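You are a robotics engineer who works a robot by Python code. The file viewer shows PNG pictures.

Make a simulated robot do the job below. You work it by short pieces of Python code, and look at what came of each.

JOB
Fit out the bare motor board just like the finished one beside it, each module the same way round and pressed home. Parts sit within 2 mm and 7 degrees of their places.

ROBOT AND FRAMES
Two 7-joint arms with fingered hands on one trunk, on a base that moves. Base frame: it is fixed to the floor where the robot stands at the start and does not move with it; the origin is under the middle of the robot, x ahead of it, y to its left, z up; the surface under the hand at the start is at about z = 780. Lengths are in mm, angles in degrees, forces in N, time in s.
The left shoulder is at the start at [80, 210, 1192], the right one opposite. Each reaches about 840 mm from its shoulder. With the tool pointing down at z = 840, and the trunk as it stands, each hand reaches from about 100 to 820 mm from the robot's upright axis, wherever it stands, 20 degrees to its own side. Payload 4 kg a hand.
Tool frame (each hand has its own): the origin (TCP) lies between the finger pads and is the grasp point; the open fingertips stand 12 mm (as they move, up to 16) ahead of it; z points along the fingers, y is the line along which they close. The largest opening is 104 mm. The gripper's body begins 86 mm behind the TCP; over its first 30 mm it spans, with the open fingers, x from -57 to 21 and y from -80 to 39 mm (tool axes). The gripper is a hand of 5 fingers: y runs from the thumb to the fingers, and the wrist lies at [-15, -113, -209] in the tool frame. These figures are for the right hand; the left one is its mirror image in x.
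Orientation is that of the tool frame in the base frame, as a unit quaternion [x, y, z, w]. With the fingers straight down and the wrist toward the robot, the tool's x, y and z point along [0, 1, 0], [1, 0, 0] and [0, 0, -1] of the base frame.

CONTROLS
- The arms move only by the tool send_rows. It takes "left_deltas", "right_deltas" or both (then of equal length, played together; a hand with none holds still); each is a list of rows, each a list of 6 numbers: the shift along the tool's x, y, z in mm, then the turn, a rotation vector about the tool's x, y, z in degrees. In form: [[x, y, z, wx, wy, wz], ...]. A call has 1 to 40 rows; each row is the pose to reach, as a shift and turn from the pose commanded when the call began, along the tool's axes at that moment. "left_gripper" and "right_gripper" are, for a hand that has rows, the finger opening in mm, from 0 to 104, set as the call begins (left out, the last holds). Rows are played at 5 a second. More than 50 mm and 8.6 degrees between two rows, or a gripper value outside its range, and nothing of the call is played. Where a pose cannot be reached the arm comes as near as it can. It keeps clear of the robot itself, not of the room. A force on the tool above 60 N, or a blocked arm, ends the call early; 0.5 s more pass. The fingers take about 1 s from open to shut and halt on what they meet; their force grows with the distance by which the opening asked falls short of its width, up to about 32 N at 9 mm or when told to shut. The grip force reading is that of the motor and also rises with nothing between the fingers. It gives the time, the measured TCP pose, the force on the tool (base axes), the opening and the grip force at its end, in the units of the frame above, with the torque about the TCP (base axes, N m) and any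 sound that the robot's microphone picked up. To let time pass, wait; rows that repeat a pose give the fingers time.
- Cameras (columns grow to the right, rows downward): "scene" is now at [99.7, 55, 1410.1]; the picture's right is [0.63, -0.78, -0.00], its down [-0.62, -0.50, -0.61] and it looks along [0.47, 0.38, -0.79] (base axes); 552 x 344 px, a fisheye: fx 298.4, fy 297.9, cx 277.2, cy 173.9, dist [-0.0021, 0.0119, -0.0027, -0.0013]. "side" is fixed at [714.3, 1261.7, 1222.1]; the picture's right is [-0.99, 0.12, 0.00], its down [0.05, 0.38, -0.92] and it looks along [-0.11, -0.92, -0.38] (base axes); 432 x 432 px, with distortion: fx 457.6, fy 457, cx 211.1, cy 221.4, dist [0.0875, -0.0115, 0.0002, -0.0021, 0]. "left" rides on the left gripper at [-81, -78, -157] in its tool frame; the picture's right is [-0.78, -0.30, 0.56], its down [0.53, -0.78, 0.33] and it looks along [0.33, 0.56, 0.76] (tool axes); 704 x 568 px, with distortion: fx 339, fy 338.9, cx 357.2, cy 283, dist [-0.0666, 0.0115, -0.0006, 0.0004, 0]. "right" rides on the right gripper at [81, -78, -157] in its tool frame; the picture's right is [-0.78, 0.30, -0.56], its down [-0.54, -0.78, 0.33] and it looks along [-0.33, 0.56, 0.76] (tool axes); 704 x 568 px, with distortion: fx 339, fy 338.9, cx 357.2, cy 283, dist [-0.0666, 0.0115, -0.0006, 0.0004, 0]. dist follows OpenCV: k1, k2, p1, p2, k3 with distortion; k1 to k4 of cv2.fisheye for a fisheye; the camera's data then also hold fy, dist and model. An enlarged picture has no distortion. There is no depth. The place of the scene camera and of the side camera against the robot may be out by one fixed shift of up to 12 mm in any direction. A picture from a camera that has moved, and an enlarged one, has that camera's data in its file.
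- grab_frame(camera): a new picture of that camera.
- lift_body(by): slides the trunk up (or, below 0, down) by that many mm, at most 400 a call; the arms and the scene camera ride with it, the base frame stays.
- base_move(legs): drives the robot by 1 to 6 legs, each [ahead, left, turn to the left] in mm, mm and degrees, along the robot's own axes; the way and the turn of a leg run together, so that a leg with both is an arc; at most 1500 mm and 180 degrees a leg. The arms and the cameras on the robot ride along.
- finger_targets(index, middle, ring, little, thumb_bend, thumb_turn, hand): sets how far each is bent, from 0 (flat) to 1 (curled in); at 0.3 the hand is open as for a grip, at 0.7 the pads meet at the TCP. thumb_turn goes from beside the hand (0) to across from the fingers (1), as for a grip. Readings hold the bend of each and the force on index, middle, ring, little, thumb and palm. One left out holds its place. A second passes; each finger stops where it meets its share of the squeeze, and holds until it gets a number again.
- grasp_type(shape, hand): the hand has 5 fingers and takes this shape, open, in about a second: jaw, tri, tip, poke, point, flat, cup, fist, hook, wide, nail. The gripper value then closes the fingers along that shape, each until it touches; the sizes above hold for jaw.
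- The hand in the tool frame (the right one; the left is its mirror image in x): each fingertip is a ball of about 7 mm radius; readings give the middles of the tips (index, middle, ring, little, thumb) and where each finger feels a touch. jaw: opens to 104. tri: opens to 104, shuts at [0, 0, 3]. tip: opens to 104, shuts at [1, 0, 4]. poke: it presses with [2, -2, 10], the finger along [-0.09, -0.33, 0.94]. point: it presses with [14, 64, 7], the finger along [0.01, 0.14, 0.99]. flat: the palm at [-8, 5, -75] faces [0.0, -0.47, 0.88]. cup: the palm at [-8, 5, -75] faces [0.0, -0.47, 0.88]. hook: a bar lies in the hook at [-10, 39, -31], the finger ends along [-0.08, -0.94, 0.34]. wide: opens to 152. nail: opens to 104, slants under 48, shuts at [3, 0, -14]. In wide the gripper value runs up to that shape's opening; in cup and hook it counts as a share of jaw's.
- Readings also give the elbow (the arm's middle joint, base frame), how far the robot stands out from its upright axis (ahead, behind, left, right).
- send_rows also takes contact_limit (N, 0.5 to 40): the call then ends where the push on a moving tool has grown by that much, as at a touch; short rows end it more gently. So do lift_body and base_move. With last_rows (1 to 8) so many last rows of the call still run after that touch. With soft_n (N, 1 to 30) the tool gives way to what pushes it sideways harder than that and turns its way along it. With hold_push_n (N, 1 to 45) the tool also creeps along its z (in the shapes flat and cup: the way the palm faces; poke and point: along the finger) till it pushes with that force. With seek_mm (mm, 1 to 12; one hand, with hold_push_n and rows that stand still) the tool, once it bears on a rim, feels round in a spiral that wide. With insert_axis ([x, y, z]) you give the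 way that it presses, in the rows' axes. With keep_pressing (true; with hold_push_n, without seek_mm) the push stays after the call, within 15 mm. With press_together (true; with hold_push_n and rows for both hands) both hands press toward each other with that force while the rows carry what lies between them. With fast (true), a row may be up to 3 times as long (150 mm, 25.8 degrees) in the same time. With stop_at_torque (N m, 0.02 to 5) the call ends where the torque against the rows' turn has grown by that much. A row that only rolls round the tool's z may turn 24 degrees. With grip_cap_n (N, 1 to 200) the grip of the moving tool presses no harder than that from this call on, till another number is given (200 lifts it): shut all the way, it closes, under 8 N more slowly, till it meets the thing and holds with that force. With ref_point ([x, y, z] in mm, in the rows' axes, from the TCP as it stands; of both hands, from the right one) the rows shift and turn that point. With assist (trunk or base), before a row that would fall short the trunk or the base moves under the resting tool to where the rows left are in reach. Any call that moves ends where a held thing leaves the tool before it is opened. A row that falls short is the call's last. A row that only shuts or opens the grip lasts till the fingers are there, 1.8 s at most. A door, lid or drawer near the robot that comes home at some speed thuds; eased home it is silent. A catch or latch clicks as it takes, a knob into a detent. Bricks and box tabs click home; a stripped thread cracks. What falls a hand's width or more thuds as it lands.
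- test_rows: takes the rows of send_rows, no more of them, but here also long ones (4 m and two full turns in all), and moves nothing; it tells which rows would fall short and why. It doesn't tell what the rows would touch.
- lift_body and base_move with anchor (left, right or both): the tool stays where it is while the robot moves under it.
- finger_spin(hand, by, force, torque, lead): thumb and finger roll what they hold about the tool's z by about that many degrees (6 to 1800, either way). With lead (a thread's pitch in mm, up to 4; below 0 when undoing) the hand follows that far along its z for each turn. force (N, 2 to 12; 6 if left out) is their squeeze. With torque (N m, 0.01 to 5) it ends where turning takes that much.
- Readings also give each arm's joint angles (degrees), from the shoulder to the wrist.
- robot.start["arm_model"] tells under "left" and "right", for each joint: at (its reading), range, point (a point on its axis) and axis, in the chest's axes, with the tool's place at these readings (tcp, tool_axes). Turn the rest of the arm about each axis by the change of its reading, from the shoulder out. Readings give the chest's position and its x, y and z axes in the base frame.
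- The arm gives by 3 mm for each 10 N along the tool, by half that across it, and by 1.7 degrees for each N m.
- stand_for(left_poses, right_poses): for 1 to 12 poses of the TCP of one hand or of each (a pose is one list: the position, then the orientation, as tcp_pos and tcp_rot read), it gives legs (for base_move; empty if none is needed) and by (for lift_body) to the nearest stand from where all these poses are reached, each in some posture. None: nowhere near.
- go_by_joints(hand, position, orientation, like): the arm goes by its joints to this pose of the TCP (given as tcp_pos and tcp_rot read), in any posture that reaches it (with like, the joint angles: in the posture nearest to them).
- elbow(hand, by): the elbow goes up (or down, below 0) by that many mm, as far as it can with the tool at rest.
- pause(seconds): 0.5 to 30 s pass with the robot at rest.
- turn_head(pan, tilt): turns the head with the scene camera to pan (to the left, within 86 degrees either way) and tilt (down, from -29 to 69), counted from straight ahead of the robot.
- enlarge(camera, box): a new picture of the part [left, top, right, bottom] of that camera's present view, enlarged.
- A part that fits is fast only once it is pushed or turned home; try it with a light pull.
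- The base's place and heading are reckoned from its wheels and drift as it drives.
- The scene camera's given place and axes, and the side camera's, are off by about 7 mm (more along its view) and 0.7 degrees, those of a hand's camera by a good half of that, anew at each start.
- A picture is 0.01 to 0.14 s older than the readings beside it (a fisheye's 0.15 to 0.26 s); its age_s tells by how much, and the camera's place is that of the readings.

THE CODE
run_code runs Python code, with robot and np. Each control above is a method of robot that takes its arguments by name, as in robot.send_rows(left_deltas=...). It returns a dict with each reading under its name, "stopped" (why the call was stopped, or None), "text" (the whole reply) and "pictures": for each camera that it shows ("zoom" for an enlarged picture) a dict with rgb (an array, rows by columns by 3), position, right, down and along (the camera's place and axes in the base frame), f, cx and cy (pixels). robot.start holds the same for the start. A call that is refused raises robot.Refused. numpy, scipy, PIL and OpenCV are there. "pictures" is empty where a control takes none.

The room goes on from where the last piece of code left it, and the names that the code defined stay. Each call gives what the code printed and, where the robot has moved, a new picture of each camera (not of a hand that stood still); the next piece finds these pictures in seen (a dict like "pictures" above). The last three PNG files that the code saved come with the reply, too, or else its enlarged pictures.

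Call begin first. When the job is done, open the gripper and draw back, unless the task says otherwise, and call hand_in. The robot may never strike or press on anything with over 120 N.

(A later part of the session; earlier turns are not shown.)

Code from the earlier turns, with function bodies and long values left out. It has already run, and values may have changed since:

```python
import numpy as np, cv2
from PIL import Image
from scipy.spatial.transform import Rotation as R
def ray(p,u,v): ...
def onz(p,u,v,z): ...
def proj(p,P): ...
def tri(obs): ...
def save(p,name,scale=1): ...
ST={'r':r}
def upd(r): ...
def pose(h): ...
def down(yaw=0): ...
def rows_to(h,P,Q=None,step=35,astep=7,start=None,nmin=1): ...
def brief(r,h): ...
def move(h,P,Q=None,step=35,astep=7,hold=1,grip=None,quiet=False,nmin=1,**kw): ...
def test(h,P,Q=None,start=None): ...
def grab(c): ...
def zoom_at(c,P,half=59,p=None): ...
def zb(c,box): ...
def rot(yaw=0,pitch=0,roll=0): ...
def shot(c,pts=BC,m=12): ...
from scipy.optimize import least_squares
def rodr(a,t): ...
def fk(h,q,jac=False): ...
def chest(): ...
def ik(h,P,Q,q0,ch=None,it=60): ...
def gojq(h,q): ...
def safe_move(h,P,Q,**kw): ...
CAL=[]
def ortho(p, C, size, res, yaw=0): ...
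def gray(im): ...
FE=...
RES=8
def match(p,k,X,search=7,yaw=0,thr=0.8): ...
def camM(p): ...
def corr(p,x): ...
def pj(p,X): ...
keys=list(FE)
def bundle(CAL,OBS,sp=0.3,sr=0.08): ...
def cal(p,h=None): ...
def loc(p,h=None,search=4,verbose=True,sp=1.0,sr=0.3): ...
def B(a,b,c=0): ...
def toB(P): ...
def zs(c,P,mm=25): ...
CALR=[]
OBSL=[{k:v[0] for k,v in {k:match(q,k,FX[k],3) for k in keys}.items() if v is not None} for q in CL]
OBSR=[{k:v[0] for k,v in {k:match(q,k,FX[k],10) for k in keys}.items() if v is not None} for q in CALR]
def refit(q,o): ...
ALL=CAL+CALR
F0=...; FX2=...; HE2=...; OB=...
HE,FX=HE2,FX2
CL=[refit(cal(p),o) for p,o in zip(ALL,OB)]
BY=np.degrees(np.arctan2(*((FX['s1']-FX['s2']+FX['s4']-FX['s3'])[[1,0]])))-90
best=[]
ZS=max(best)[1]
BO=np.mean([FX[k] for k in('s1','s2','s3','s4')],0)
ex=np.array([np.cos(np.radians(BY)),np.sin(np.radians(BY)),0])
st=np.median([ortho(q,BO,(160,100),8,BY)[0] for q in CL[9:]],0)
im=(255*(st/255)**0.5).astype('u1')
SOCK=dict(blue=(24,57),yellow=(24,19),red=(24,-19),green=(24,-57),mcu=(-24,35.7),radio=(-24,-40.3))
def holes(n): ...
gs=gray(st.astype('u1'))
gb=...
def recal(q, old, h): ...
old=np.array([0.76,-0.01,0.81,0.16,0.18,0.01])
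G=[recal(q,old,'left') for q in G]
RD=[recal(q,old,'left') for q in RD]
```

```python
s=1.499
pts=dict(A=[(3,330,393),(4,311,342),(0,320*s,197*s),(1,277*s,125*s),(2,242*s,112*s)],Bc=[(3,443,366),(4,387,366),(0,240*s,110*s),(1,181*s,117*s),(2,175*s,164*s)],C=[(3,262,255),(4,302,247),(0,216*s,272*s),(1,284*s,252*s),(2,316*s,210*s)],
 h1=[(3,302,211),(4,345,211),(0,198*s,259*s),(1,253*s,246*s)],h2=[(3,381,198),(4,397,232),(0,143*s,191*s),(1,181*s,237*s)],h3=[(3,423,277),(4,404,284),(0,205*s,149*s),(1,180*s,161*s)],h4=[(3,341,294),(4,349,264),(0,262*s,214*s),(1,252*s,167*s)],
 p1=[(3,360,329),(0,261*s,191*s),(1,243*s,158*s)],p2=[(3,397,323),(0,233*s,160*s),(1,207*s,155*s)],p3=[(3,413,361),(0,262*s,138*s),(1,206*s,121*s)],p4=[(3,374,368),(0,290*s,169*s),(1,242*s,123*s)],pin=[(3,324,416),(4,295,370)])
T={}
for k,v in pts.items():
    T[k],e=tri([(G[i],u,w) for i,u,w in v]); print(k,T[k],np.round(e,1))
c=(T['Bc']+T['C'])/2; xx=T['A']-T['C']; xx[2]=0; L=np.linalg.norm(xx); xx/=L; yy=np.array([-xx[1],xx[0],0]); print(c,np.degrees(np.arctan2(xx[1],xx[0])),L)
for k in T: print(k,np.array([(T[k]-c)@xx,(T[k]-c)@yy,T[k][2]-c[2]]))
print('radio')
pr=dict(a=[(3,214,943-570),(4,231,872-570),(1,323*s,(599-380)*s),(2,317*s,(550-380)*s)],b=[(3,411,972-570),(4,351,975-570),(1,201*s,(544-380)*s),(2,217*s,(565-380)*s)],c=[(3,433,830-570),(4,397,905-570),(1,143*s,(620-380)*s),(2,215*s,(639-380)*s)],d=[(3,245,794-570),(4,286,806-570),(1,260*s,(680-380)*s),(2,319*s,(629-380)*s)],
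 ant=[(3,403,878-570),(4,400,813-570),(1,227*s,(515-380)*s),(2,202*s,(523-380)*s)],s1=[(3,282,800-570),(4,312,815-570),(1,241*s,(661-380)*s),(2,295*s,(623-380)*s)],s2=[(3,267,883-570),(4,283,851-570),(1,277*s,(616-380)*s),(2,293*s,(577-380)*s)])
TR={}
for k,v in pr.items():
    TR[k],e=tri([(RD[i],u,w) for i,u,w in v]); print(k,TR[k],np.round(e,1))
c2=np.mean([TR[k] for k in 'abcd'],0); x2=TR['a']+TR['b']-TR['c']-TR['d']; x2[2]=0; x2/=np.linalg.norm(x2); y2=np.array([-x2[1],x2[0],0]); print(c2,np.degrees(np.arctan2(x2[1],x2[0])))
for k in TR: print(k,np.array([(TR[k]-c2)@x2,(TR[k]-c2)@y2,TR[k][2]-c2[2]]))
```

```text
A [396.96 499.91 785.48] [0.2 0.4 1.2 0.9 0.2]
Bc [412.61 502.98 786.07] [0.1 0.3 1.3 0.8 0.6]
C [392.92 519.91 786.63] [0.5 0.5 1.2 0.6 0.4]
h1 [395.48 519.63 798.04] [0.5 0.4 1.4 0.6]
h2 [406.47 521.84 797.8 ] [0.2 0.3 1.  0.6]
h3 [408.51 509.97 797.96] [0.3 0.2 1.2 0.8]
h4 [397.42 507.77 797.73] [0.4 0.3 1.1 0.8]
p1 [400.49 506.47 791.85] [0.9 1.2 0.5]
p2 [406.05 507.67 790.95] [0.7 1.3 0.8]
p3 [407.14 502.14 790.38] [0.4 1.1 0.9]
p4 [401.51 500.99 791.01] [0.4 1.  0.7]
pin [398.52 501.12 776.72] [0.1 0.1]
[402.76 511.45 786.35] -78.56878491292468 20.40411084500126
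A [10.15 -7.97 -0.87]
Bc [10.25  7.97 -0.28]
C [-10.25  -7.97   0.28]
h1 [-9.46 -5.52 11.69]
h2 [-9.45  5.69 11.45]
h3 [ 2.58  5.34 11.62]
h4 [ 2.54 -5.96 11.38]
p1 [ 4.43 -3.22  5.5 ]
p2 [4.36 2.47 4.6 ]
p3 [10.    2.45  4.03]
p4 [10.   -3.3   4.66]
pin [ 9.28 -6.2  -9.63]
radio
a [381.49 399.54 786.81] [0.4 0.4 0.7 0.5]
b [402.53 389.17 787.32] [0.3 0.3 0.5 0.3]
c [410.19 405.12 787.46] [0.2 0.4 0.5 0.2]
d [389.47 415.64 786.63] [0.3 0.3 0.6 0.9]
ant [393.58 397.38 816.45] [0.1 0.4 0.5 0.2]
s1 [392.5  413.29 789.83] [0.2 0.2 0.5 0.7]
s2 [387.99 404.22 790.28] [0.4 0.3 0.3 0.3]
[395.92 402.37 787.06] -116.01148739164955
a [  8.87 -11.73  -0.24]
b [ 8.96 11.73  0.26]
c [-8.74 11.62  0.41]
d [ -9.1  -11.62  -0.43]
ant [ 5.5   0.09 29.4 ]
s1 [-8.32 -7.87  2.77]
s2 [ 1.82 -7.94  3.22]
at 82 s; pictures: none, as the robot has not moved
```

```python
def m_driver(d):
    H=d['H']; bx=[(-d['l'],d['l'],-d['w'],d['w'],H-1.6,H),(d['x0'],d['x1'],-d['hw'],d['hw'],H,H+d['hh']),(d['p0'],d['p1'],-d['pw'],d['pw'],H,H+d['ph'])]
    for s in(-1,1): bx.append((-10.16,10.16,s*6.35-1.27,s*6.35+1.27,H-4.1,H-1.6))
    return bx
def m_radio(d):
    H=d['H']; bx=[(-d['l'],d['l'],-d['w'],d['w'],H-1.6,H),(d['x0'],d['x1'],-d['hw'],d['hw'],H,H+d['hh'])]
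    for s in(-1,1): bx.append((-8.89,8.89,s*10.16-1.27,s*10.16+1.27,H-4.1,H-1.6))
    return bx
DD=dict(H=10.0,l=10.2,w=7.9,x0=-9.5,x1=2.5,hw=5.5,hh=11.5,p0=4.4,p1=10,pw=2.8,ph=3.6)
DR=dict(H=10.0,l=8.9,w=11.7,x0=-8.3,x1=1.8,hw=8,hh=3)
def edge_samples(bx,nfit,step=0.7):
    P=[];Tn=[]
    for b in bx[:nfit]:
        lo=np.array(b[0::2]);hi=np.array(b[1::2])
        for a in range(3):
            o=[i for i in range(3) if i!=a]
            n=int(round((b[2*a+1]-b[2*a])/step))
            for s0 in(0,1):
                for s1 in(0,1):
                    for t in (np.arange(n)+.5)/max(n,1):
                        P.append((len(Tn),)); Tn.append((bx.index(b),a,o[0],o[1],s0,s1,t))
    return Tn
def sample_pts(bx,Tn):
    Bx=np.array(bx); T=np.array(Tn); i=T[:,0].astype(int);a=T[:,1].astype(int);o0=T[:,2].astype(int);o1=T[:,3].astype(int); n=np.arange(len(T))
    P=np.zeros((len(T),3)); D=np.zeros((len(T),3)); D[n,a]=1
    P[n,a]=Bx[i,2*a]+T[:,6]*(Bx[i,2*a+1]-Bx[i,2*a]); P[n,o0]=Bx[i,2*o0+T[:,4].astype(int)]; P[n,o1]=Bx[i,2*o1+T[:,5].astype(int)]
    return P,D
def visible(P,C,bx):
    d=C-P; d/=np.linalg.norm(d,axis=1)[:,None]; vis=np.ones(len(P),bool); d=np.where(np.abs(d)<1e-9,1e-9,d)
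    for b in bx:
        lo=np.array(b[0::2])+0.02;hi=np.array(b[1::2])-0.02
        t1=(lo-P)/d;t2=(hi-P)/d; tn=np.minimum(t1,t2).max(1); tf=np.maximum(t1,t2).min(1)
        vis&=~((tf>np.maximum(tn,0)))
    return vis
def occl(Pw,C,sph):
    vis=np.ones(len(Pw),bool); d=C-Pw; d/=np.linalg.norm(d,axis=1)[:,None]
    for c,rad in sph:
        t=np.maximum(((c-Pw)*d).sum(1),0); vis&=np.linalg.norm(Pw+d*t[:,None]-c,axis=1)>rad
    return vis
def PR(x): return x[:3],R.from_euler('xyz',[x[3],x[4],x[5]],degrees=True).as_matrix()
def prep(p):
    if 'gx' not in p:
        im=cv2.GaussianBlur(np.sqrt(p['rgb'].astype('f4')+4),(0,0),1.0)
        p['gx']=cv2.Sobel(im,cv2.CV_32F,1,0,ksize=3)/8; p['gy']=cv2.Sobel(im,cv2.CV_32F,0,1,ksize=3)/8
def gmag(p,U,N):
    u=U[...,0].astype('f4');v=U[...,1].astype('f4')
    gx=cv2.remap(p['gx'],u,v,cv2.INTER_LINEAR);gy=cv2.remap(p['gy'],u,v,cv2.INTER_LINEAR)
    return np.linalg.norm(gx*N[...,0:1]+gy*N[...,1:2],axis=-1)
def viewpts(p,x,bx,Tn,extra=[]):
    P,D=sample_pts(bx,Tn); t,M=PR(x); Pw=P@M.T+t
    vis=visible(P,M.T@(p['position']-t),bx+extra)&occl(Pw,p['position'],p.get('sph',[]))
    U=pj(p,Pw); Tg=pj(p,Pw+0.1*D@M.T)-U; ln=np.linalg.norm(Tg,axis=1); Tg/=ln[:,None]+1e-9
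    sc=p['f']/((t-p['position'])@p['along'])
    vis&=ln/0.1>0.35*sc
    return P,U,np.stack([-Tg[:,1],Tg[:,0]],1),vis,sc
def coarse(p,x,bx,Tn,rng=4,yr=15,extra=[]):
    prep(p); best=(-1,)
    for dy in np.arange(-yr,yr+.1,2.5):
        x2=np.array(x,float);x2[5]+=dy; P,U,N,vis,sc=viewpts(p,x2,bx,Tn,extra)
        g=np.arange(-rng,rng+.01,0.2); dx,dyy=np.meshgrid(g,g); dd=np.stack([dx.ravel(),dyy.ravel(),0*dx.ravel()],1)
        sh=pj(p,x2[:3]+[0,0,12]+dd)-pj(p,x2[:3]+[0,0,12])
        s=np.sqrt(gmag(p,U[vis][None]+sh[:,None],np.broadcast_to(N[vis][None],(len(sh),vis.sum(),2)))).mean(1); i=s.argmax()
        if s[i]>best[0]: x3=x2.copy();x3[:3]+=dd[i]; best=(s[i],x3)
    return best[1],best[0]
def edge_obs(p,x,bx,Tn,rad,extra=[]):
    prep(p); P,U,N,vis,sc=viewpts(p,x,bx,Tn,extra); s=np.arange(-rad*sc,rad*sc+.01,0.25)
    idx=np.where(vis)[0]; UU=U[idx][:,None]+N[idx][:,None]*s[None,:,None]
    g=gmag(p,UU,np.broadcast_to(N[idx][:,None],UU.shape)); j=(g*(1-0.3*(s/s.max())**2)).argmax(1); gm=g[np.arange(len(idx)),j]
    ok=(gm>0.12)&(j>0)&(j<len(s)-1)
    return idx[ok],UU[np.arange(len(idx)),j][ok],N[idx][ok],np.minimum(gm[ok],1.0)**.5,sc
def fit(views,x,mk,dims,nfit=3,free=(0,1,5),fdims=(),voff=0.0,rads=(0.8,0.5,0.35,0.3),extra=[],prior=None,verbose=True):
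    x=np.array(x,float);dims=dict(dims);Tn=edge_samples(mk(dims),nfit); off=np.zeros((len(views),3)); free=list(free); nf=len(free);nd=len(fdims)
    for rad in rads:
        E=[edge_obs(p,x+np.r_[o,0,0,0],mk(dims),Tn,rad,extra) for p,o in zip(views,off)]
        def un(v):
            x2=x.copy();x2[free]=v[:nf]; d2=dict(dims); d2.update(zip(fdims,v[nf:nf+nd])); return x2,d2,(v[nf+nd:].reshape(-1,3) if voff else off)
        def res(v):
            x2,d2,o2=un(v); P,_=sample_pts(mk(d2),Tn); t,M=PR(x2); Pw=P@M.T+t
            out=[((pj(p,Pw[i]+o)-U)*N).sum(1)*w/sc/0.08 for p,o,(i,U,N,w,sc) in zip(views,o2,E)]
            if voff: out.append(o2.ravel()/voff)
            if prior is not None: out.append(((x2-prior[0])/prior[1]))
            return np.concatenate(out)
        s=least_squares(res,np.r_[x[free],[dims[k] for k in fdims],off.ravel() if voff else []],loss='soft_l1',x_scale='jac'); x,dims,off=un(s.x)
    if verbose: print('fit',x,'n',[len(e[0]) for e in E],'medres',np.median(np.abs(s.fun)).round(2)*0.08)
    return x,dims,off
def overlay(p,x,bx,nfit=3,extra=[],size=400,mm=22,col=(255,0,255),more=None):
    P,U,N,vis,sc=viewpts(p,x,bx,edge_samples(bx,nfit,0.5),extra); t,M=PR(x)
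    c=pj(p,t+M@[0,0,10])[0]; k=size/(2*mm*sc); A=np.array([[k,0,size/2-k*c[0]],[0,k,size/2-k*c[1]]])
    im=cv2.warpAffine(p['rgb'],A,(size,size),flags=cv2.INTER_CUBIC); im=(255*(im/255)**0.75).astype('u1')
    for u in U[vis]@A[:,:2].T+A[:,2]: cv2.circle(im,(int(u[0]*16),int(u[1]*16)),10,col,-1,cv2.LINE_AA,4)
    if more is not None:
        for u in pj(p,more)@A[:,:2].T+A[:,2]: cv2.circle(im,(int(u[0]*16),int(u[1]*16)),20,(0,255,255),-1,cv2.LINE_AA,4)
    return im
ZT=777.0
x=np.array([402.8,511.4,ZT,0,0,-78.6])
offs=[]
for p in G:
    xc,s=coarse(p,x,m_driver(DD),edge_samples(m_driver(DD),3),2.5,2.5); print(xc,s); offs.append(xc[:3]-x[:3])
G2=[dict(p,position=p['position']-o) for p,o in zip(G,offs)]
xg,DD2,off=fit(G2,x,m_driver,DD,fdims=['l','w','x0','x1','hw','hh','p0','p1','pw','ph'],voff=2.0)
print({k:round(float(v),2) for k,v in DD2.items()}); print(off+offs)
Image.fromarray(np.hstack([overlay(p,xg+np.r_[o,0,0,0],m_driver(DD2),size=360,mm=18) for p,o in zip(G2,off)])).save('a.png')
```

```text
[401.5 512.1 777.    0.    0.  -78.6] 0.7518556385061291
[403.3 511.3 777.    0.    0.  -78.6] 0.9146675857278452
[402.7 511.9 777.    0.    0.  -78.6] 0.8685899985309143
[402.7 511.1 777.    0.    0.  -78.6] 0.9539803550659854
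[402.5 510.7 777.    0.    0.  -78.6] 0.9465823762147152
fit [403.72 512.32 777.     0.     0.   -78.87] n [270, 246, 254, 330, 318] medres 0.04
{'H': 10.0, 'l': 10.33, 'w': 8.01, 'x0': -9.61, 'x1': 2.47, 'hw': 5.69, 'hh': 11.2, 'p0': 4.11, 'p1': 9.78, 'pw': 3.04, 'ph': 2.94}
[[-2.07 -0.42 -1.04]
 [-0.18 -1.16 -0.88]
 [-0.74 -0.62 -0.23]
 [ 0.51  0.84 -3.61]
 [ 1.64  5.2  -5.28]]
at 82 s; pictures: a.png
```

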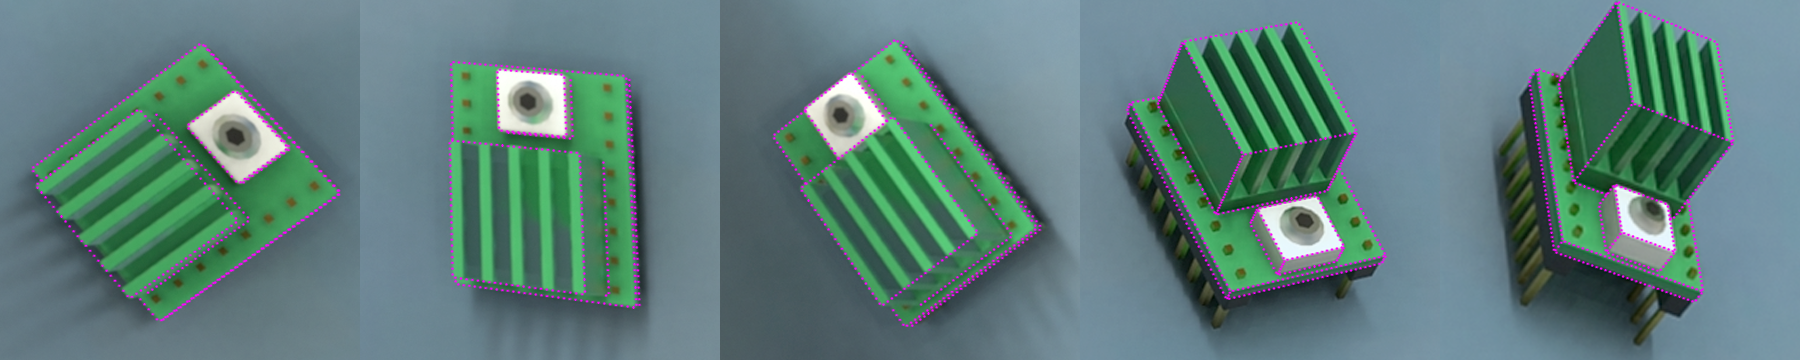

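```python
xg,DD2,off=fit(G2,x,m_driver,DD,fdims=['l','w','x0','x1','hw','hh','p0','p1','pw','ph'],voff=0.15)
print({k:round(float(v),2) for k,v in DD2.items()}); print(off+offs)
def pins(n):
    if n=='mcu': return np.array([((i-7)*2.54,s*7.62,0) for s in(-1,1) for i in range(15)])
    if n=='radio': return np.array([((i-3)*2.54,s*10.16,0) for s in(-1,1) for i in range(7)])
    return np.array([((i-3.5)*2.54,s*6.35,0) for s in(-1,1) for i in range(8)])
def W(x,P): t,M=PR(x); return np.array(P)@M.T+t
row1=[overlay(p,xg+np.r_[o,0,0,0],m_driver(DD2),size=400,mm=18,more=W(xg+np.r_[o,0,0,0],np.vstack([pins('d'),pins('d')+[0,0,10.3]]))) for p,o in zip(G2[1:],off[1:])]
ANT=[(3,8,-2.5,2.5,10,39.4)]
xr=np.array([395.9,402.4,ZT,0,0,-116.]); offr=[]
for p in RD[1:]:
    xc,s=coarse(p,xr,m_radio(DR),edge_samples(m_radio(DR),2),2,0,ANT); print(xc,s); offr.append(xc[:3]-xr[:3])
RD2=[dict(p,position=p['position']-o) for p,o in zip(RD[1:],offr)]
xr,DR2,o2=fit(RD2,xr,m_radio,DR,nfit=2,fdims=['l','w','x0','x1','hw','hh'],voff=0.15,extra=ANT)
print({k:round(float(v),2) for k,v in DR2.items()})
row2=[overlay(p,xr+np.r_[o,0,0,0],m_radio(DR2),2,ANT,size=400,mm=20,more=W(xr+np.r_[o,0,0,0],np.vstack([pins('radio'),pins('radio')+[0,0,10.3]]))) for p,o in zip(RD2,o2)]
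Image.fromarray(np.vstack([np.hstack(row1),np.hstack(row2)])).save('a.png')
```

```text
fit [402.85 511.51 777.     0.     0.   -78.91] n [270, 245, 254, 331, 321] medres 0.0376
{'H': 10.0, 'l': 10.23, 'w': 7.93, 'x0': -9.5, 'x1': 2.45, 'hw': 5.62, 'hh': 10.99, 'p0': 4.08, 'p1': 9.69, 'pw': 3.0, 'ph': 2.86}
[[-1.3   0.18  1.17]
 [ 0.25 -0.37  1.35]
 [-0.49  0.54  2.07]
 [ 0.12 -0.19 -0.21]
 [ 0.26  0.69 -0.98]]
[ 396.5  401.8  777.     0.     0.  -116. ] 0.8270026219065113
[ 396.1  402.2  777.     0.     0.  -116. ] 0.8354183331132473
[ 395.9  402.2  777.     0.     0.  -116. ] 0.8110492888340757
[ 395.9  402.8  777.     0.     0.  -116. ] 0.9730630535516149
fit [ 395.96  402.58  777.      0.      0.   -116.39] n [260, 281, 219, 254] medres 0.031200000000000002
{'H': 10.0, 'l': 8.91, 'w': 11.74, 'x0': -8.03, 'x1': 1.98, 'hw': 8.11, 'hh': 3.11}
at 82 s; pictures: a.png
```

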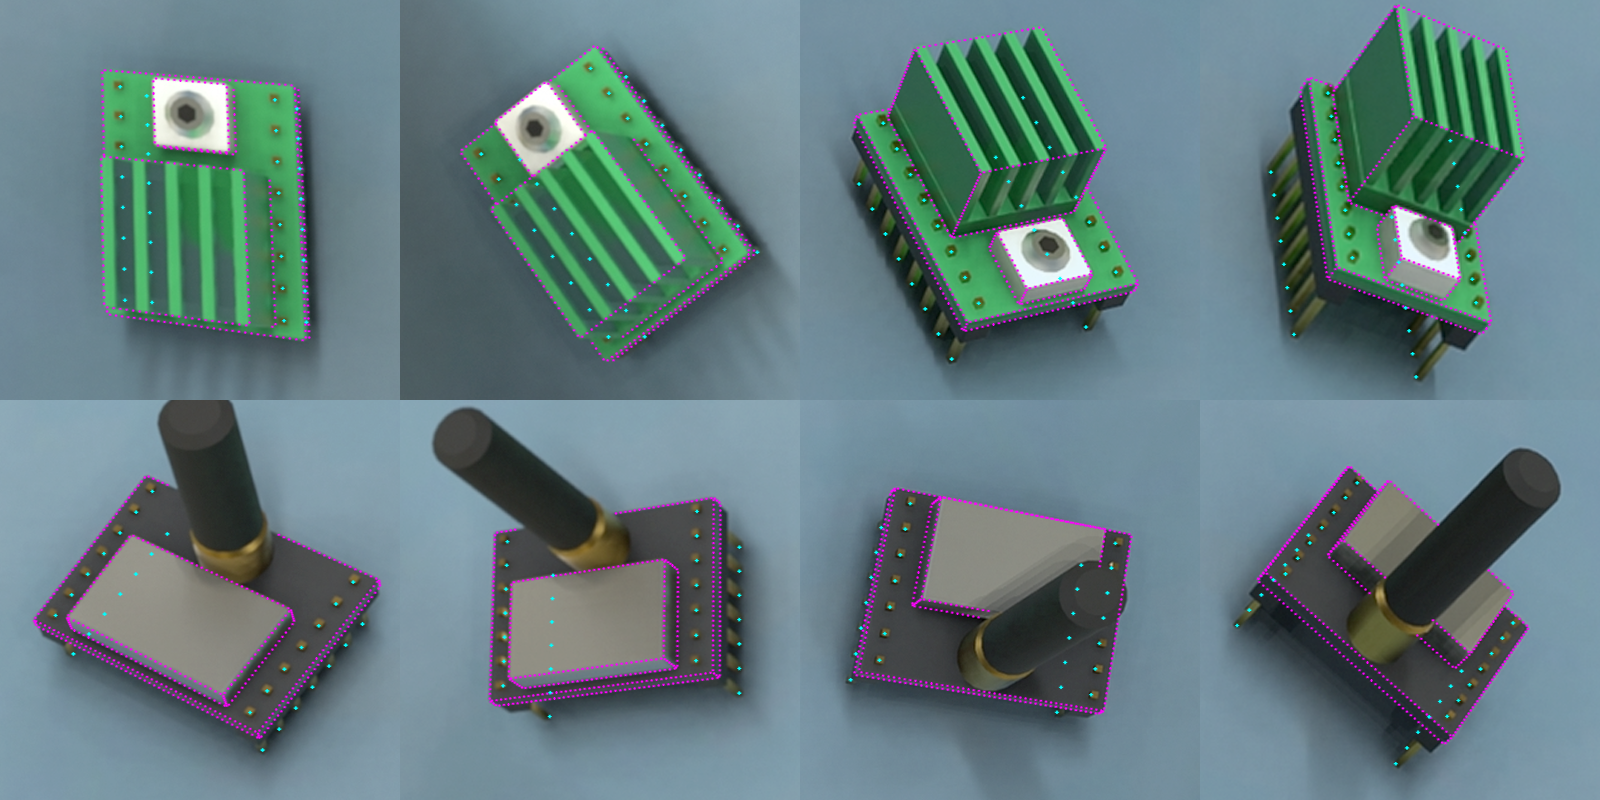

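```python
DD=dict(H=10.0,l=10.2,w=7.9,x0=-9.5,x1=2.5,hw=5.6,hh=11.0,p0=4.05,p1=9.7,pw=3.0,ph=2.9); DR=DR2
BXD=m_driver(DD); BXR=m_radio(DR)
def tips(h):
    P,Q=pose(h); return P+Q.apply(np.array(ST['r'][h+'_fingertips']))
def fing_sph(h):
    P,Q=pose(h); t=np.array(ST['r'][h+'_fingertips']); out=[]
    for tp,d in((t[0],np.array([0,0.5,-0.87])),(t[4],np.array([0,-0.7,-0.7]))):
        for s in np.arange(0,40,4): out.append((P+Q.apply(tp+s*d),8.3+0.12*s))
    return out
def circ(im_p,im,c,rad,A=None): pass
def show(p,x,bx,nfit=3,extra=[],h=None,size=600,mm=25,more=None):
    pts=[] if more is None else list(more)
    if h:
        for t in tips(h)[[0,4]]:
            d=t-p['position']; d/=np.linalg.norm(d); a=np.cross(d,[0,1,0.1]); a/=np.linalg.norm(a); b=np.cross(d,a)
            pts+=[t+7*(np.cos(u)*a+np.sin(u)*b) for u in np.linspace(0,6.283,24,endpoint=False)]
    return overlay(p,x,bx,nfit,extra,size,mm,more=np.array(pts) if pts else None)
def out(ims,name='a.png'): Image.fromarray(np.hstack(ims)).save(name)
def grasp_pose(x,off=-2.0,hz=16.5,side=90):
    t,M=PR(x); Q=rot(x[5]+side); c=t+M@[off,0,hz]; return c-Q.apply([0,0,3.6]),Q
r=safe_move('right',[420,230,900],rot(60))
Pg,Qg=grasp_pose(xg); print(Pg)
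r=safe_move('left',[450,620,920],rot(-10),grip=26)
r=safe_move('left',Pg+[0,0,45],Qg,hold=2)
print(r['left_joint angles'],r['left_fingertips'])
v1=zs('left',xg[:3]+[0,0,15],30); v1['sph']=fing_sph('left')
xc,s=coarse(v1,xg,BXD,edge_samples(BXD,3),3,0); x1,_,_=fit([v1],xc,m_driver,DD)
out([show(v1,x1,BXD,h='left',mm=30)])
```

```text
right t 82.7 pos [418.3 232.2 903.5] ypr [59.84  0.33  0.09] F [0.1, 0.4, 0.1] w 16.6 gf 0.1 stop None
[402.46 513.48 797.1 ]
left t 84.6 pos [449.3 620.  921.4] ypr [-9.82 -0.34  0.13] F [-0.3, 0.3, -0.8] w 25.9 gf 0.1 stop None
left t 86.2 pos [401.9 515.  841.4] ypr [11.12  0.02  0.16] F [0.2, -0.2, 0.3] w 25.9 gf 0.1 stop None
[53.9, 43.1, -111.4, 123.4, 3.3, -95.6, 78.6] [[0.1, 20.6, 4.1], [8.5, -3.4, -47.3], [24.9, -6.6, -55.2], [36.7, -8.3, -61.9], [-0.1, -21.0, 3.5]]
fit [402.15 512.12 777.     0.     0.   -78.81] n [318] medres 0.0336
at 86 s; pictures: scene, right, left, side, a.png
```

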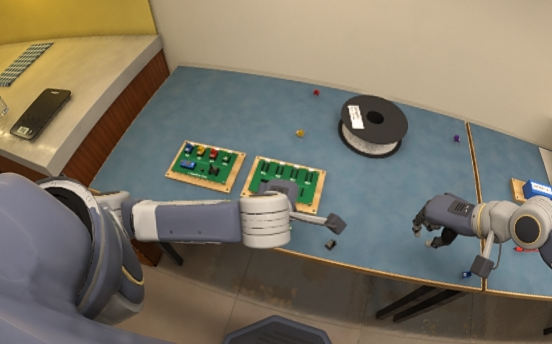

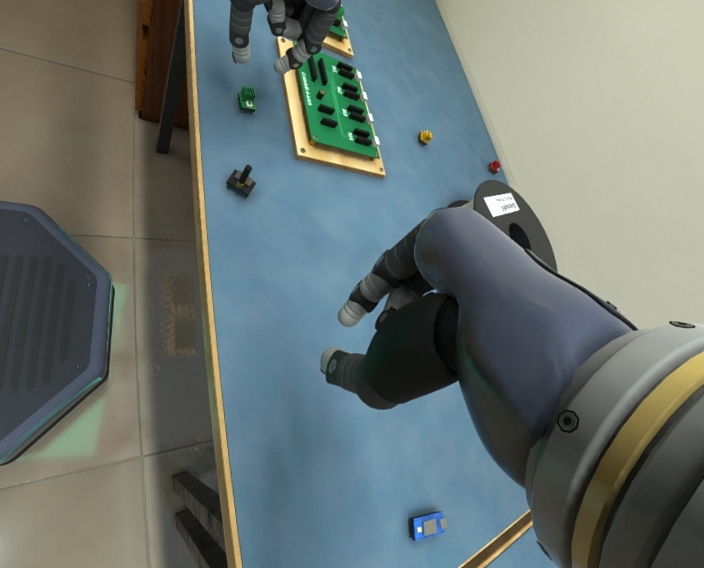

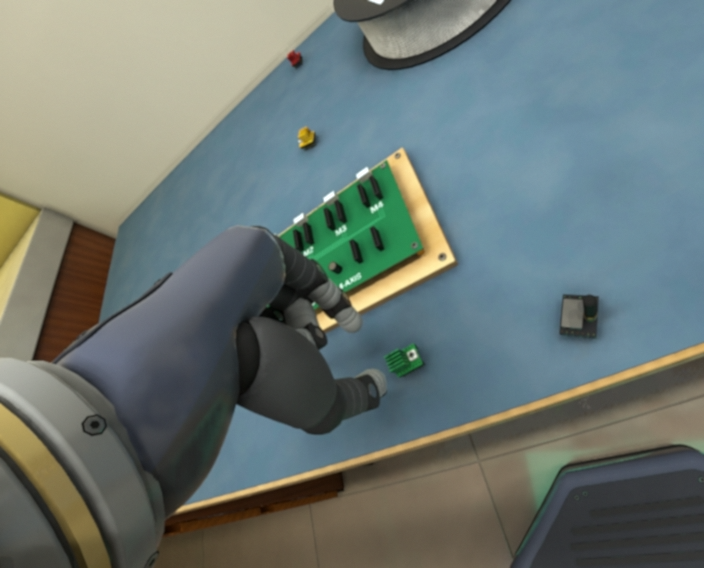

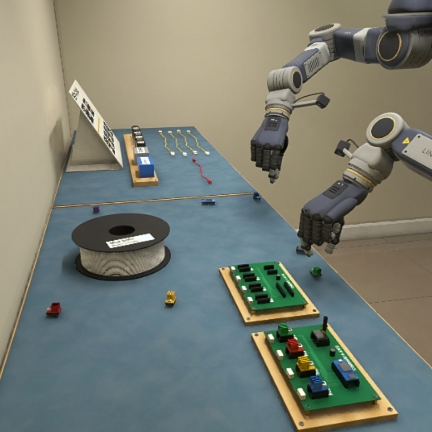

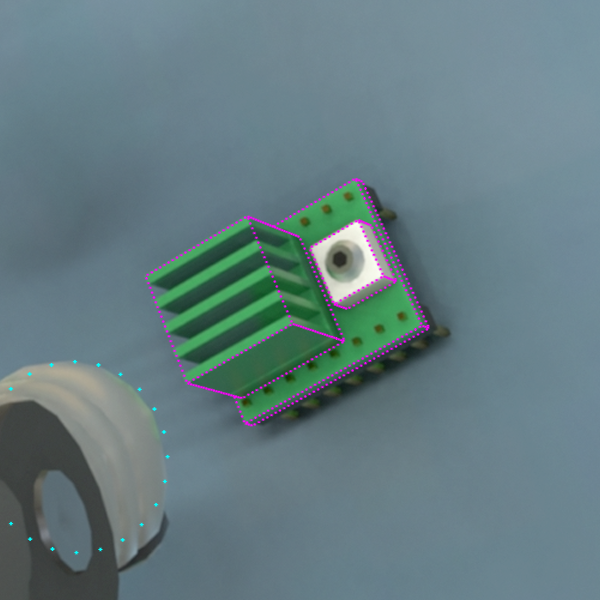

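```python
Pg,Qg=grasp_pose(x1); print(Pg)
r=move('left',Pg+[0,0,14],Qg,hold=2,step=15)
r=move('left',Pg,Qg,hold=2,step=5,contact_limit=4)
print(np.array(r['left_tcp_pos'])-Pg, r['left_finger forces'])
def look(h,x,mk=m_driver,dims=None,nfit=3,extra=[],free=(0,1,5),rng=2.5,yr=0,mm=30,holder=None,board=False,prior=None):
    dims=dims or DD; bx=mk(dims)
    v=zs(h,W(x,[0,0,12]),mm); v['sph']=fing_sph(holder or h)
    if board: v=loc_pair(h,v)
    xc,s=coarse(v,x,bx,edge_samples(bx,nfit),rng,yr,extra); x1,_,_=fit([v],xc,mk,dims,nfit=nfit,extra=extra,free=free,prior=prior)
    return v,x1
def intool(h,x):
    P,Q=pose(h); t,M=PR(x); return Q.inv().apply(t-P),(Q.inv()*R.from_matrix(M))
v2,x2=look('left',x1)
print(intool('left',x2)[0])
vr=zs('right',x2[:3]+[0,0,15],30)
out([show(v2,x2,BXD,h='left',mm=30),show(vr,x2,BXD,h='left',mm=35)])
```

```text
[401.76 514.08 797.1 ]
left t 87.3 pos [402.3 514.5 810.9] ypr [11.03  0.02  0.16] F [-0.3, 0.1, -0.2] w 25.9 gf 0.1 stop None
left t 88.5 pos [401.4 514.6 796.1] ypr [11.03  0.06 -0.25] F [0.6, 0.3, 0.7] w 25.9 gf 0.1 stop None
[-0.36  0.52 -1.  ] [0.0, 0.0, 0.0, 0.0, 0.0, 0.0]
fit [404.05 513.39 777.     0.     0.   -78.95] n [326] medres 0.0424
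[-1.62  2.4  19.1 ]
at 89 s; pictures: scene, left, side, a.png
```

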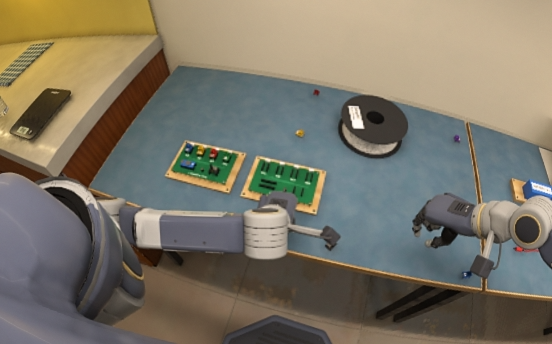

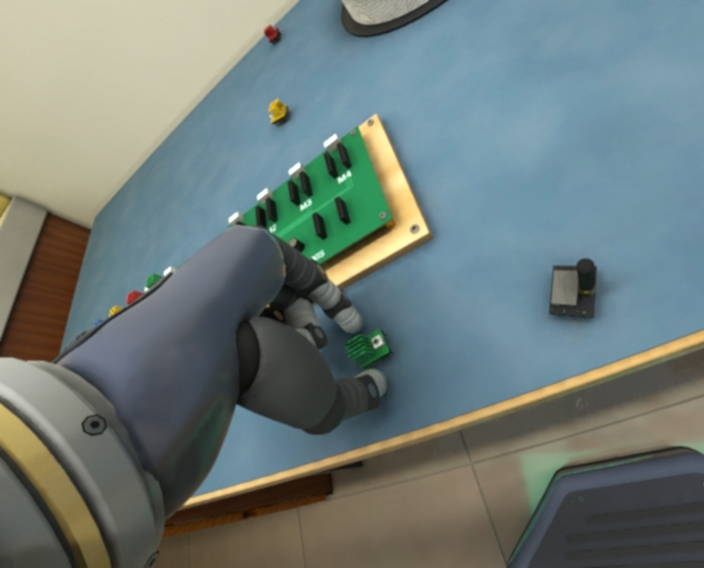

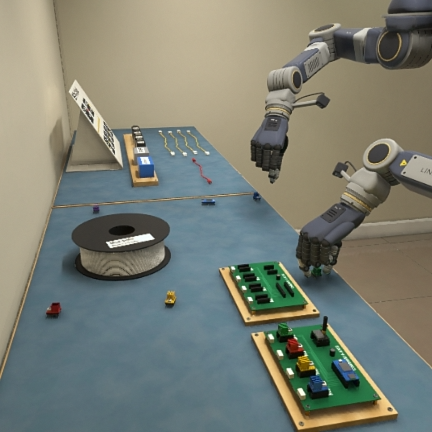

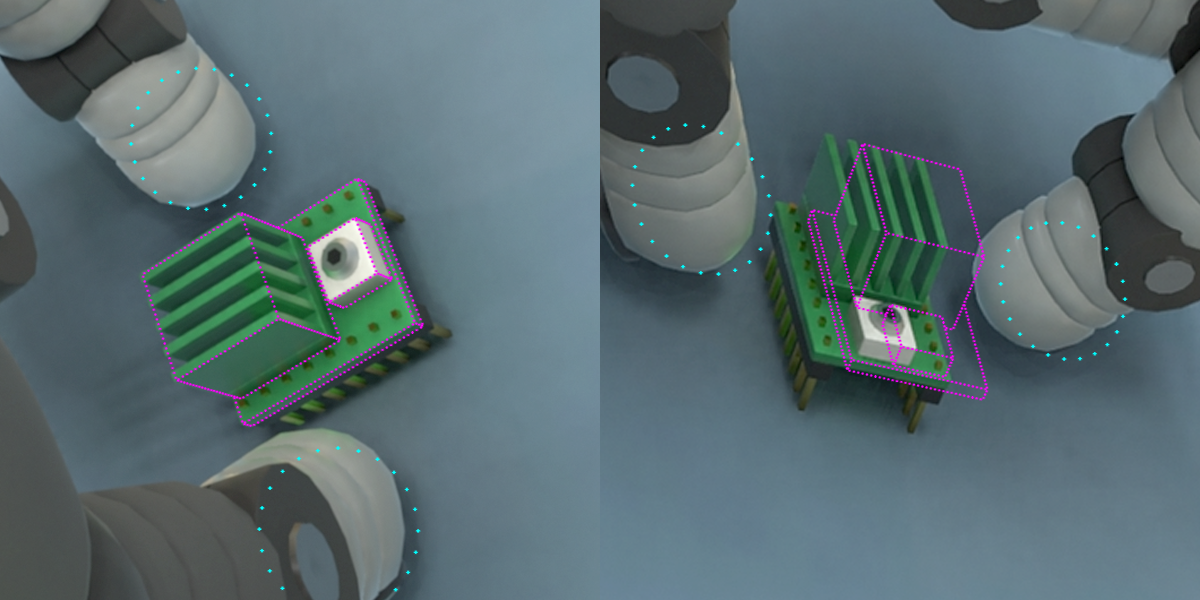

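```python
def camtool(p,tcp): P,Q=tcp; return Q.inv().apply(p['position']-P), (Q.inv()*R.from_matrix(camM(p))).as_rotvec(degrees=True)
for p in CAL: print(*camtool(p,p['tcp']))
for i in range(3):
    g=robot.grab_frame(camera='left'); print(g['text'][:200]); print(g['pictures']['left']['position'],*camtool(g['pictures']['left'],pose('left')))
z=zb('left',[300,300,420,420]); print(z['position'])
r=upd(robot.pause(seconds=1)); brief(r,'left'); print(r['left_fingertips'],r['chest position'],r['right_tcp_pos'])
g=grab('left'); print(g['position'],*camtool(g,pose('left')))
v2,x2=look('left',x1)
vr=zs('right',x2[:3]+[0,0,15],30)
out([show(v2,x2,BXD,h='left',mm=30),show(vr,x2,BXD,h='left',mm=35)])
```

```text
[ -82.53  -77.4  -155.96] [ -38.49  -38.33 -143.5 ]
[ -82.35  -78.35 -157.08] [ -38.56  -38.57 -143.65]
[ -80.85  -78.04 -156.7 ] [ -38.65  -38.6  -143.5 ]
[ -81.44  -79.07 -158.12] [ -38.36  -38.35 -143.52]
[ -82.12  -78.38 -156.42] [ -38.73  -38.42 -143.51]
[ -81.19  -76.45 -158.76] [ -38.52  -38.63 -143.64]
[ -80.87  -76.74 -158.64] [ -38.51  -38.31 -143.61]
[ -81.21  -76.49 -158.91] [ -38.45  -38.33 -143.59]
[ -81.16  -77.73 -157.08] [ -38.55  -38.44 -143.43]
taken
[341.6 421.8 954.5] [ -80.29  -76.74 -157.93] [ -38.63  -38.62 -143.57]
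taken
[341.6 421.8 954.5] [ -80.29  -76.74 -157.93] [ -38.63  -38.62 -143.57]
taken
[341.6 421.8 954.5] [ -80.29  -76.74 -157.93] [ -38.63  -38.62 -143.57]
[341.6 421.8 954.5]
left t 89.5 pos [401.4 514.5 796.3] ypr [11.03  0.06 -0.25] F [-0.4, -0.3, -0.7] w 25.9 gf 0.1 stop None
[[0.1, 20.6, 4.1], [8.5, -3.4, -47.3], [24.9, -6.6, -55.2], [36.7, -8.3, -61.9], [-0.1, -21.0, 3.5]] [30.4, 396.8, 1192.5] [418.5, 230.6, 902.3]
[341.6 421.8 954.6] [ -80.19  -76.72 -157.83] [ -38.63  -38.62 -143.56]
fit [404.06 513.45 777.     0.     0.   -79.01] n [330] medres 0.0392
at 90 s; pictures: scene, side, a.png
```

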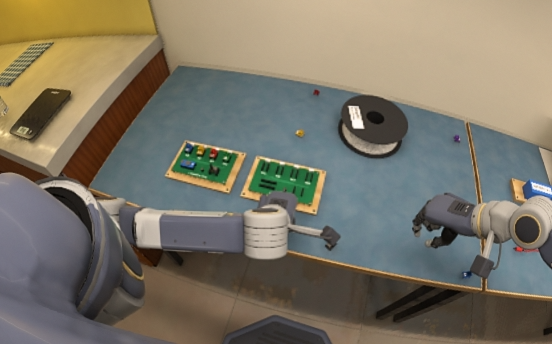

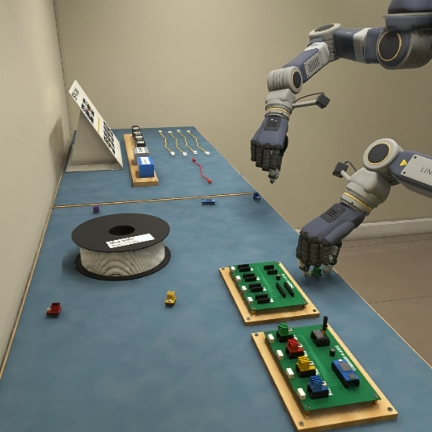

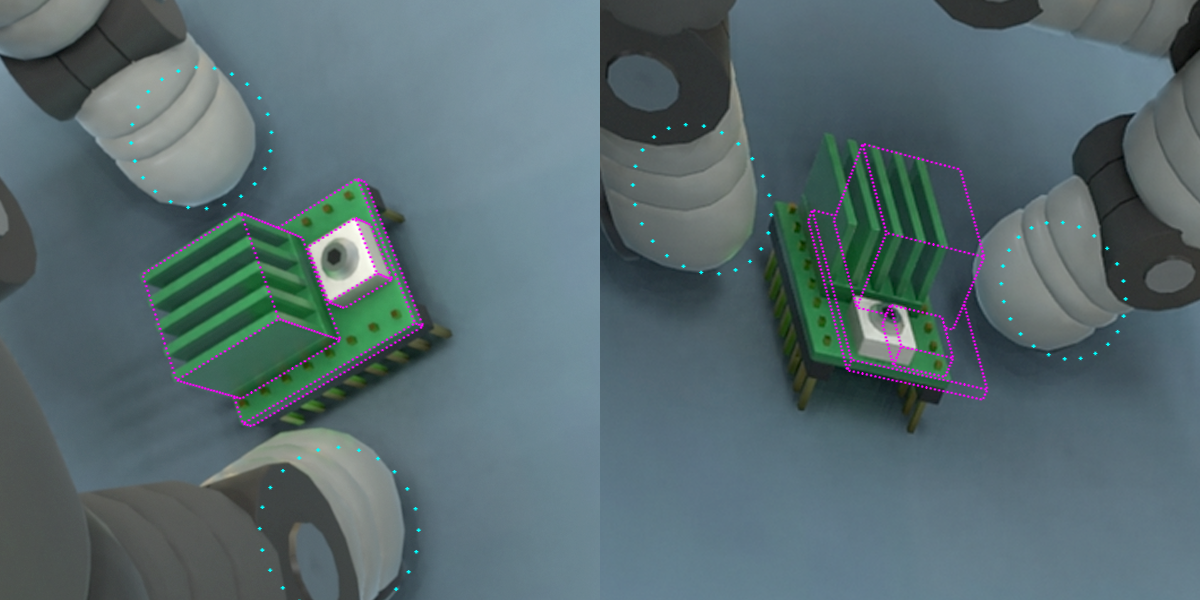

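```python
CT={}
for h,L,nom in(('left',CAL,[-81,-78,-157]),('right',CALR,[81,-78,-157])):
    ct=[camtool(p,p['tcp']) for p in L]; print(h,np.mean([c[0] for c in ct],0),np.std([c[0] for c in ct],0))
    pos=0.5*np.mean([c[0] for c in ct],0)+0.5*np.array(nom); Rm=R.from_rotvec(np.mean([c[1] for c in ct],0),degrees=True)
    CT[h]=(pos+Rm.apply(HE[h][:3]),Rm*R.from_rotvec(HE[h][3:],degrees=True))
def ctool(p,h=None):
    pos,Rm=CT[h or p['hand']]; Q=R.from_matrix(camM(p))*Rm.inv(); return p['position']-Q.apply(pos),Q
def tips(h,p=None):
    P,Q=ctool(p,h) if (p is not None and p.get('hand')==h) else pose(h); return P+Q.apply(np.array(ST['r'][h+'_fingertips']))
def fing_sph(h,p=None):
    P,Q=ctool(p,h) if (p is not None and p.get('hand')==h) else pose(h); t=np.array(ST['r'][h+'_fingertips']); out=[]
    for tp,d in((t[0],np.array([0,0.5,-0.87])),(t[4],np.array([0,-0.7,-0.7]))):
        for s in np.arange(0,40,4): out.append((P+Q.apply(tp+s*d),8.3+0.12*s))
    return out
def show(p,x,bx,nfit=3,extra=[],h=None,size=600,mm=25,more=None):
    pts=[] if more is None else list(more)
    if h:
        for t in tips(h,p)[[0,4]]:
            d=t-p['position']; d/=np.linalg.norm(d); a=np.cross(d,[0,1,0.1]); a/=np.linalg.norm(a); b=np.cross(d,a)
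            pts+=[t+7*(np.cos(u)*a+np.sin(u)*b) for u in np.linspace(0,6.283,24,endpoint=False)]
    return overlay(p,x,bx,nfit,extra,size,mm,more=np.array(pts) if pts else None)
def intool(p,x,pt=[0,0,0]):
    P,Q=ctool(p); t,M=PR(x); return Q.inv().apply(t+M@pt-P),(Q.inv()*R.from_matrix(M))
def look(h,x,mk=m_driver,dims=None,nfit=3,extra=[],free=(0,1,5),rng=2.5,yr=0,mm=30,holder=None,prior=None):
    dims=dims or DD; bx=mk(dims)
    v=zs(h,W(x,[0,0,12]),mm); v['sph']=fing_sph(holder or h,v)
    xc,s=coarse(v,x,bx,edge_samples(bx,nfit),rng,yr,extra); x1,_,_=fit([v],xc,mk,dims,nfit=nfit,extra=extra,free=free,prior=prior)
    return v,x1
def rel(h,d=(0,0,0),w=(0,0,0),n=1,hold=2,grip=None,quiet=False,tool=False,**kw):
    P,Q=pose(h); d=np.array(d,float); w=np.array(w,float)
    if not tool: d=Q.inv().apply(d); w=Q.inv().apply(w)
    n=int(max(n,np.ceil(np.linalg.norm(d)/35),np.ceil(np.linalg.norm(w)/7)))
    rows=[[float(a) for a in np.r_[d,w]*(i+1)/n] for i in range(n)]; rows+=[rows[-1]]*hold
    a={h+'_deltas':rows}
    if grip is not None: a[h+'_gripper']=grip
    r=upd(robot.send_rows(**a,**kw))
    if not quiet: brief(r,h)
    return r
print(ctool(v1)[0],ctool(v2)[0],intool(v2,x2,[-2,0,16.5])[0])
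xr_,s=coarse(vr,x2,BXD,edge_samples(BXD,3),5,0); xr_,_,_=fit([vr],xr_,m_driver,DD)
out([show(v2,x2,BXD,h='left',mm=30),show(vr,xr_,BXD,h='left',mm=35)])
```

```text
left [ -81.53  -77.63 -157.52] [0.6  0.87 1.04]
right [  81.25  -77.3  -156.62] [0.78 1.06 0.95]
[401.46 516.   841.03] [402.58 515.94 797.09] [-0.71  0.96  3.6 ]
fit [399.94 512.88 777.     0.     0.   -78.96] n [316] medres 0.0424
at 90 s; pictures: a.png
```

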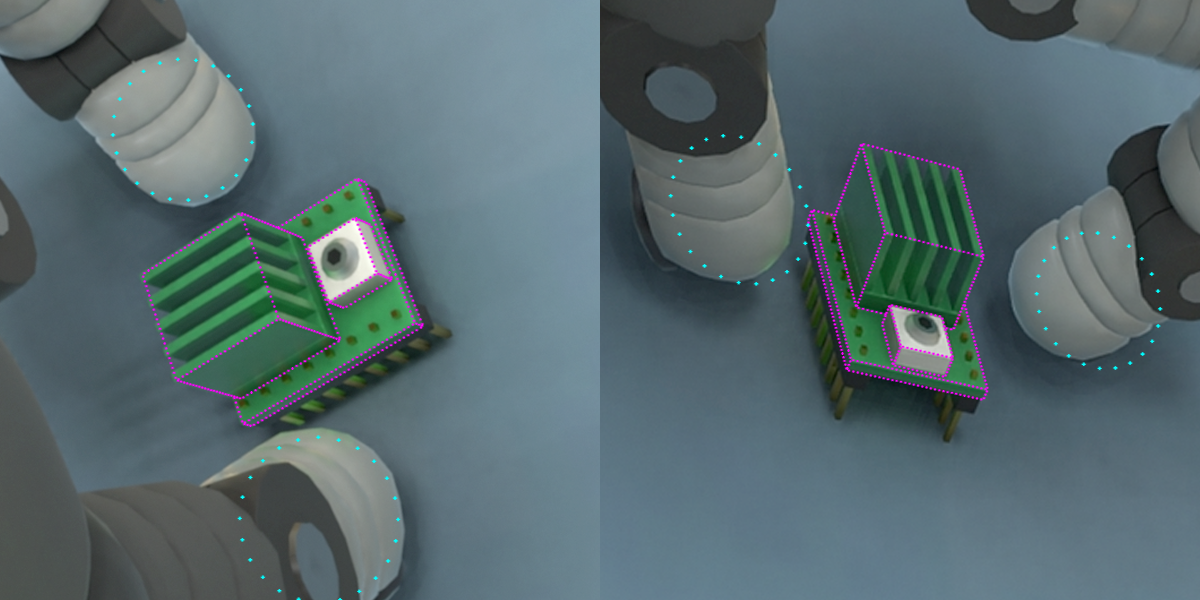

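```python
r=rel('left',[-0.4,0.4,0],tool=True,hold=1)
r=rel('left',hold=3,grip=0,grip_cap_n=6)
print(r['text'])
v3,x3=look('left',x2)
print(intool(v3,x3,[-2,0,16.5])[0])
vr,xr_=look('right',xr_,holder='left')
out([show(v3,x3,BXD,h='left',mm=25),show(vr,xr_,BXD,mm=30)])
```

```text
left t 90.7 pos [401.8 514.3 796.3] ypr [11.03  0.06 -0.25] F [-0.3, 0.4, 0.2] w 25.9 gf 0.0 stop None
left t 92.5 pos [402.3 514.3 798.1] ypr [11.03  0.06 -0.25] F [-1.1, 0.2, 0.7] w 11.0 gf 5.4 stop None
t: 92.5
left_tcp_pos: [402.3, 514.3, 798.1]
left_tcp_rot: [0.636, 0.772, -0.002, 0.001]
left_force: [-1.1, 0.2, 0.7]
left_mean force: [-0.05, 0.08, 0.63]
left_wrist_torque: [-0.04, -0.03, 0.01]
left_width: 11.0
left_finger_force: 5.4
left_shape: tip
left_bend: [0.67, 0.98, 1.0, 1.0, 0.66, 1.0]
left_finger forces: [3.9, 0.1, 0.0, 0.0, 4.0, 0.0]
left_fingertips: [[-1.4, 11.3, 3.4], [8.1, -2.5, -55.1], [24.9, -6.6, -61.7], [35.9, -7.0, -67.8], [-0.2, -12.2, 3.6]]
left_touch: [[-1.0, 6.0, 6.7], -, -, -, [0.3, -8.0, 6.0]]
left_joint angles: [58.1, 42.3, -120.0, 117.8, -1.1, -87.4, 82.4]
left_elbow: [197.9, 796.6, 979.0]
right_tcp_pos: [418.4, 230.6, 902.3]
right_tcp_rot: [0.259, 0.966, 0.001, -0.002]
right_force: [0.7, -0.2, 0.1]
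right_mean force: [0.08, -0.02, -0.17]
right_wrist_torque: [-0.03, 0.01, -0.02]
right_width: 16.6
right_finger_force: 0.2
right_shape: tip
right_bend: [0.64, 0.93, 0.95, 0.96, 0.64, 1.0]
right_finger forces: [0.1, 0.0, 0.1, 0.1, 0.0, 0.0]
right_fingertips: [[0.3, 13.7, 3.8], [-8.6, -3.3, -47.8], [-24.7, -7.0, -56.2], [-36.7, -7.4, -62.6], [-0.2, -16.0, 3.4]]
right_joint angles: [71.3, 88.6, -108.6, 116.3, 92.8, -38.4, -20.1]
right_elbow: [190.9, -100.5, 1188.3]
left joints allow a turn about the tool's z of: [80.0, -40.0]
trunk travel left (down, up): [-567.0, 273.0]
robot x, y, heading: [31.5, 398.8, 0.5]
stands out: [454.0, 270.0, 466.0, 568.0]
chest position: [30.3, 396.9, 1192.5]
chest axes: [[1.0, 0.0082, -0.0018], [-0.0082, 1.0, 0.0004], [0.0018, -0.0004, 1.0]]
head pan, tilt: [20.1, 54.9]
fit [401.81 512.37 777.     0.     0.   -80.09] n [231] medres 0.05280000000000001
[-0.96  1.07  4.41]
fit [400.06 512.79 777.     0.     0.   -80.27] n [203] medres 0.055999999999999994
at 93 s; pictures: scene, left, side, a.png
```

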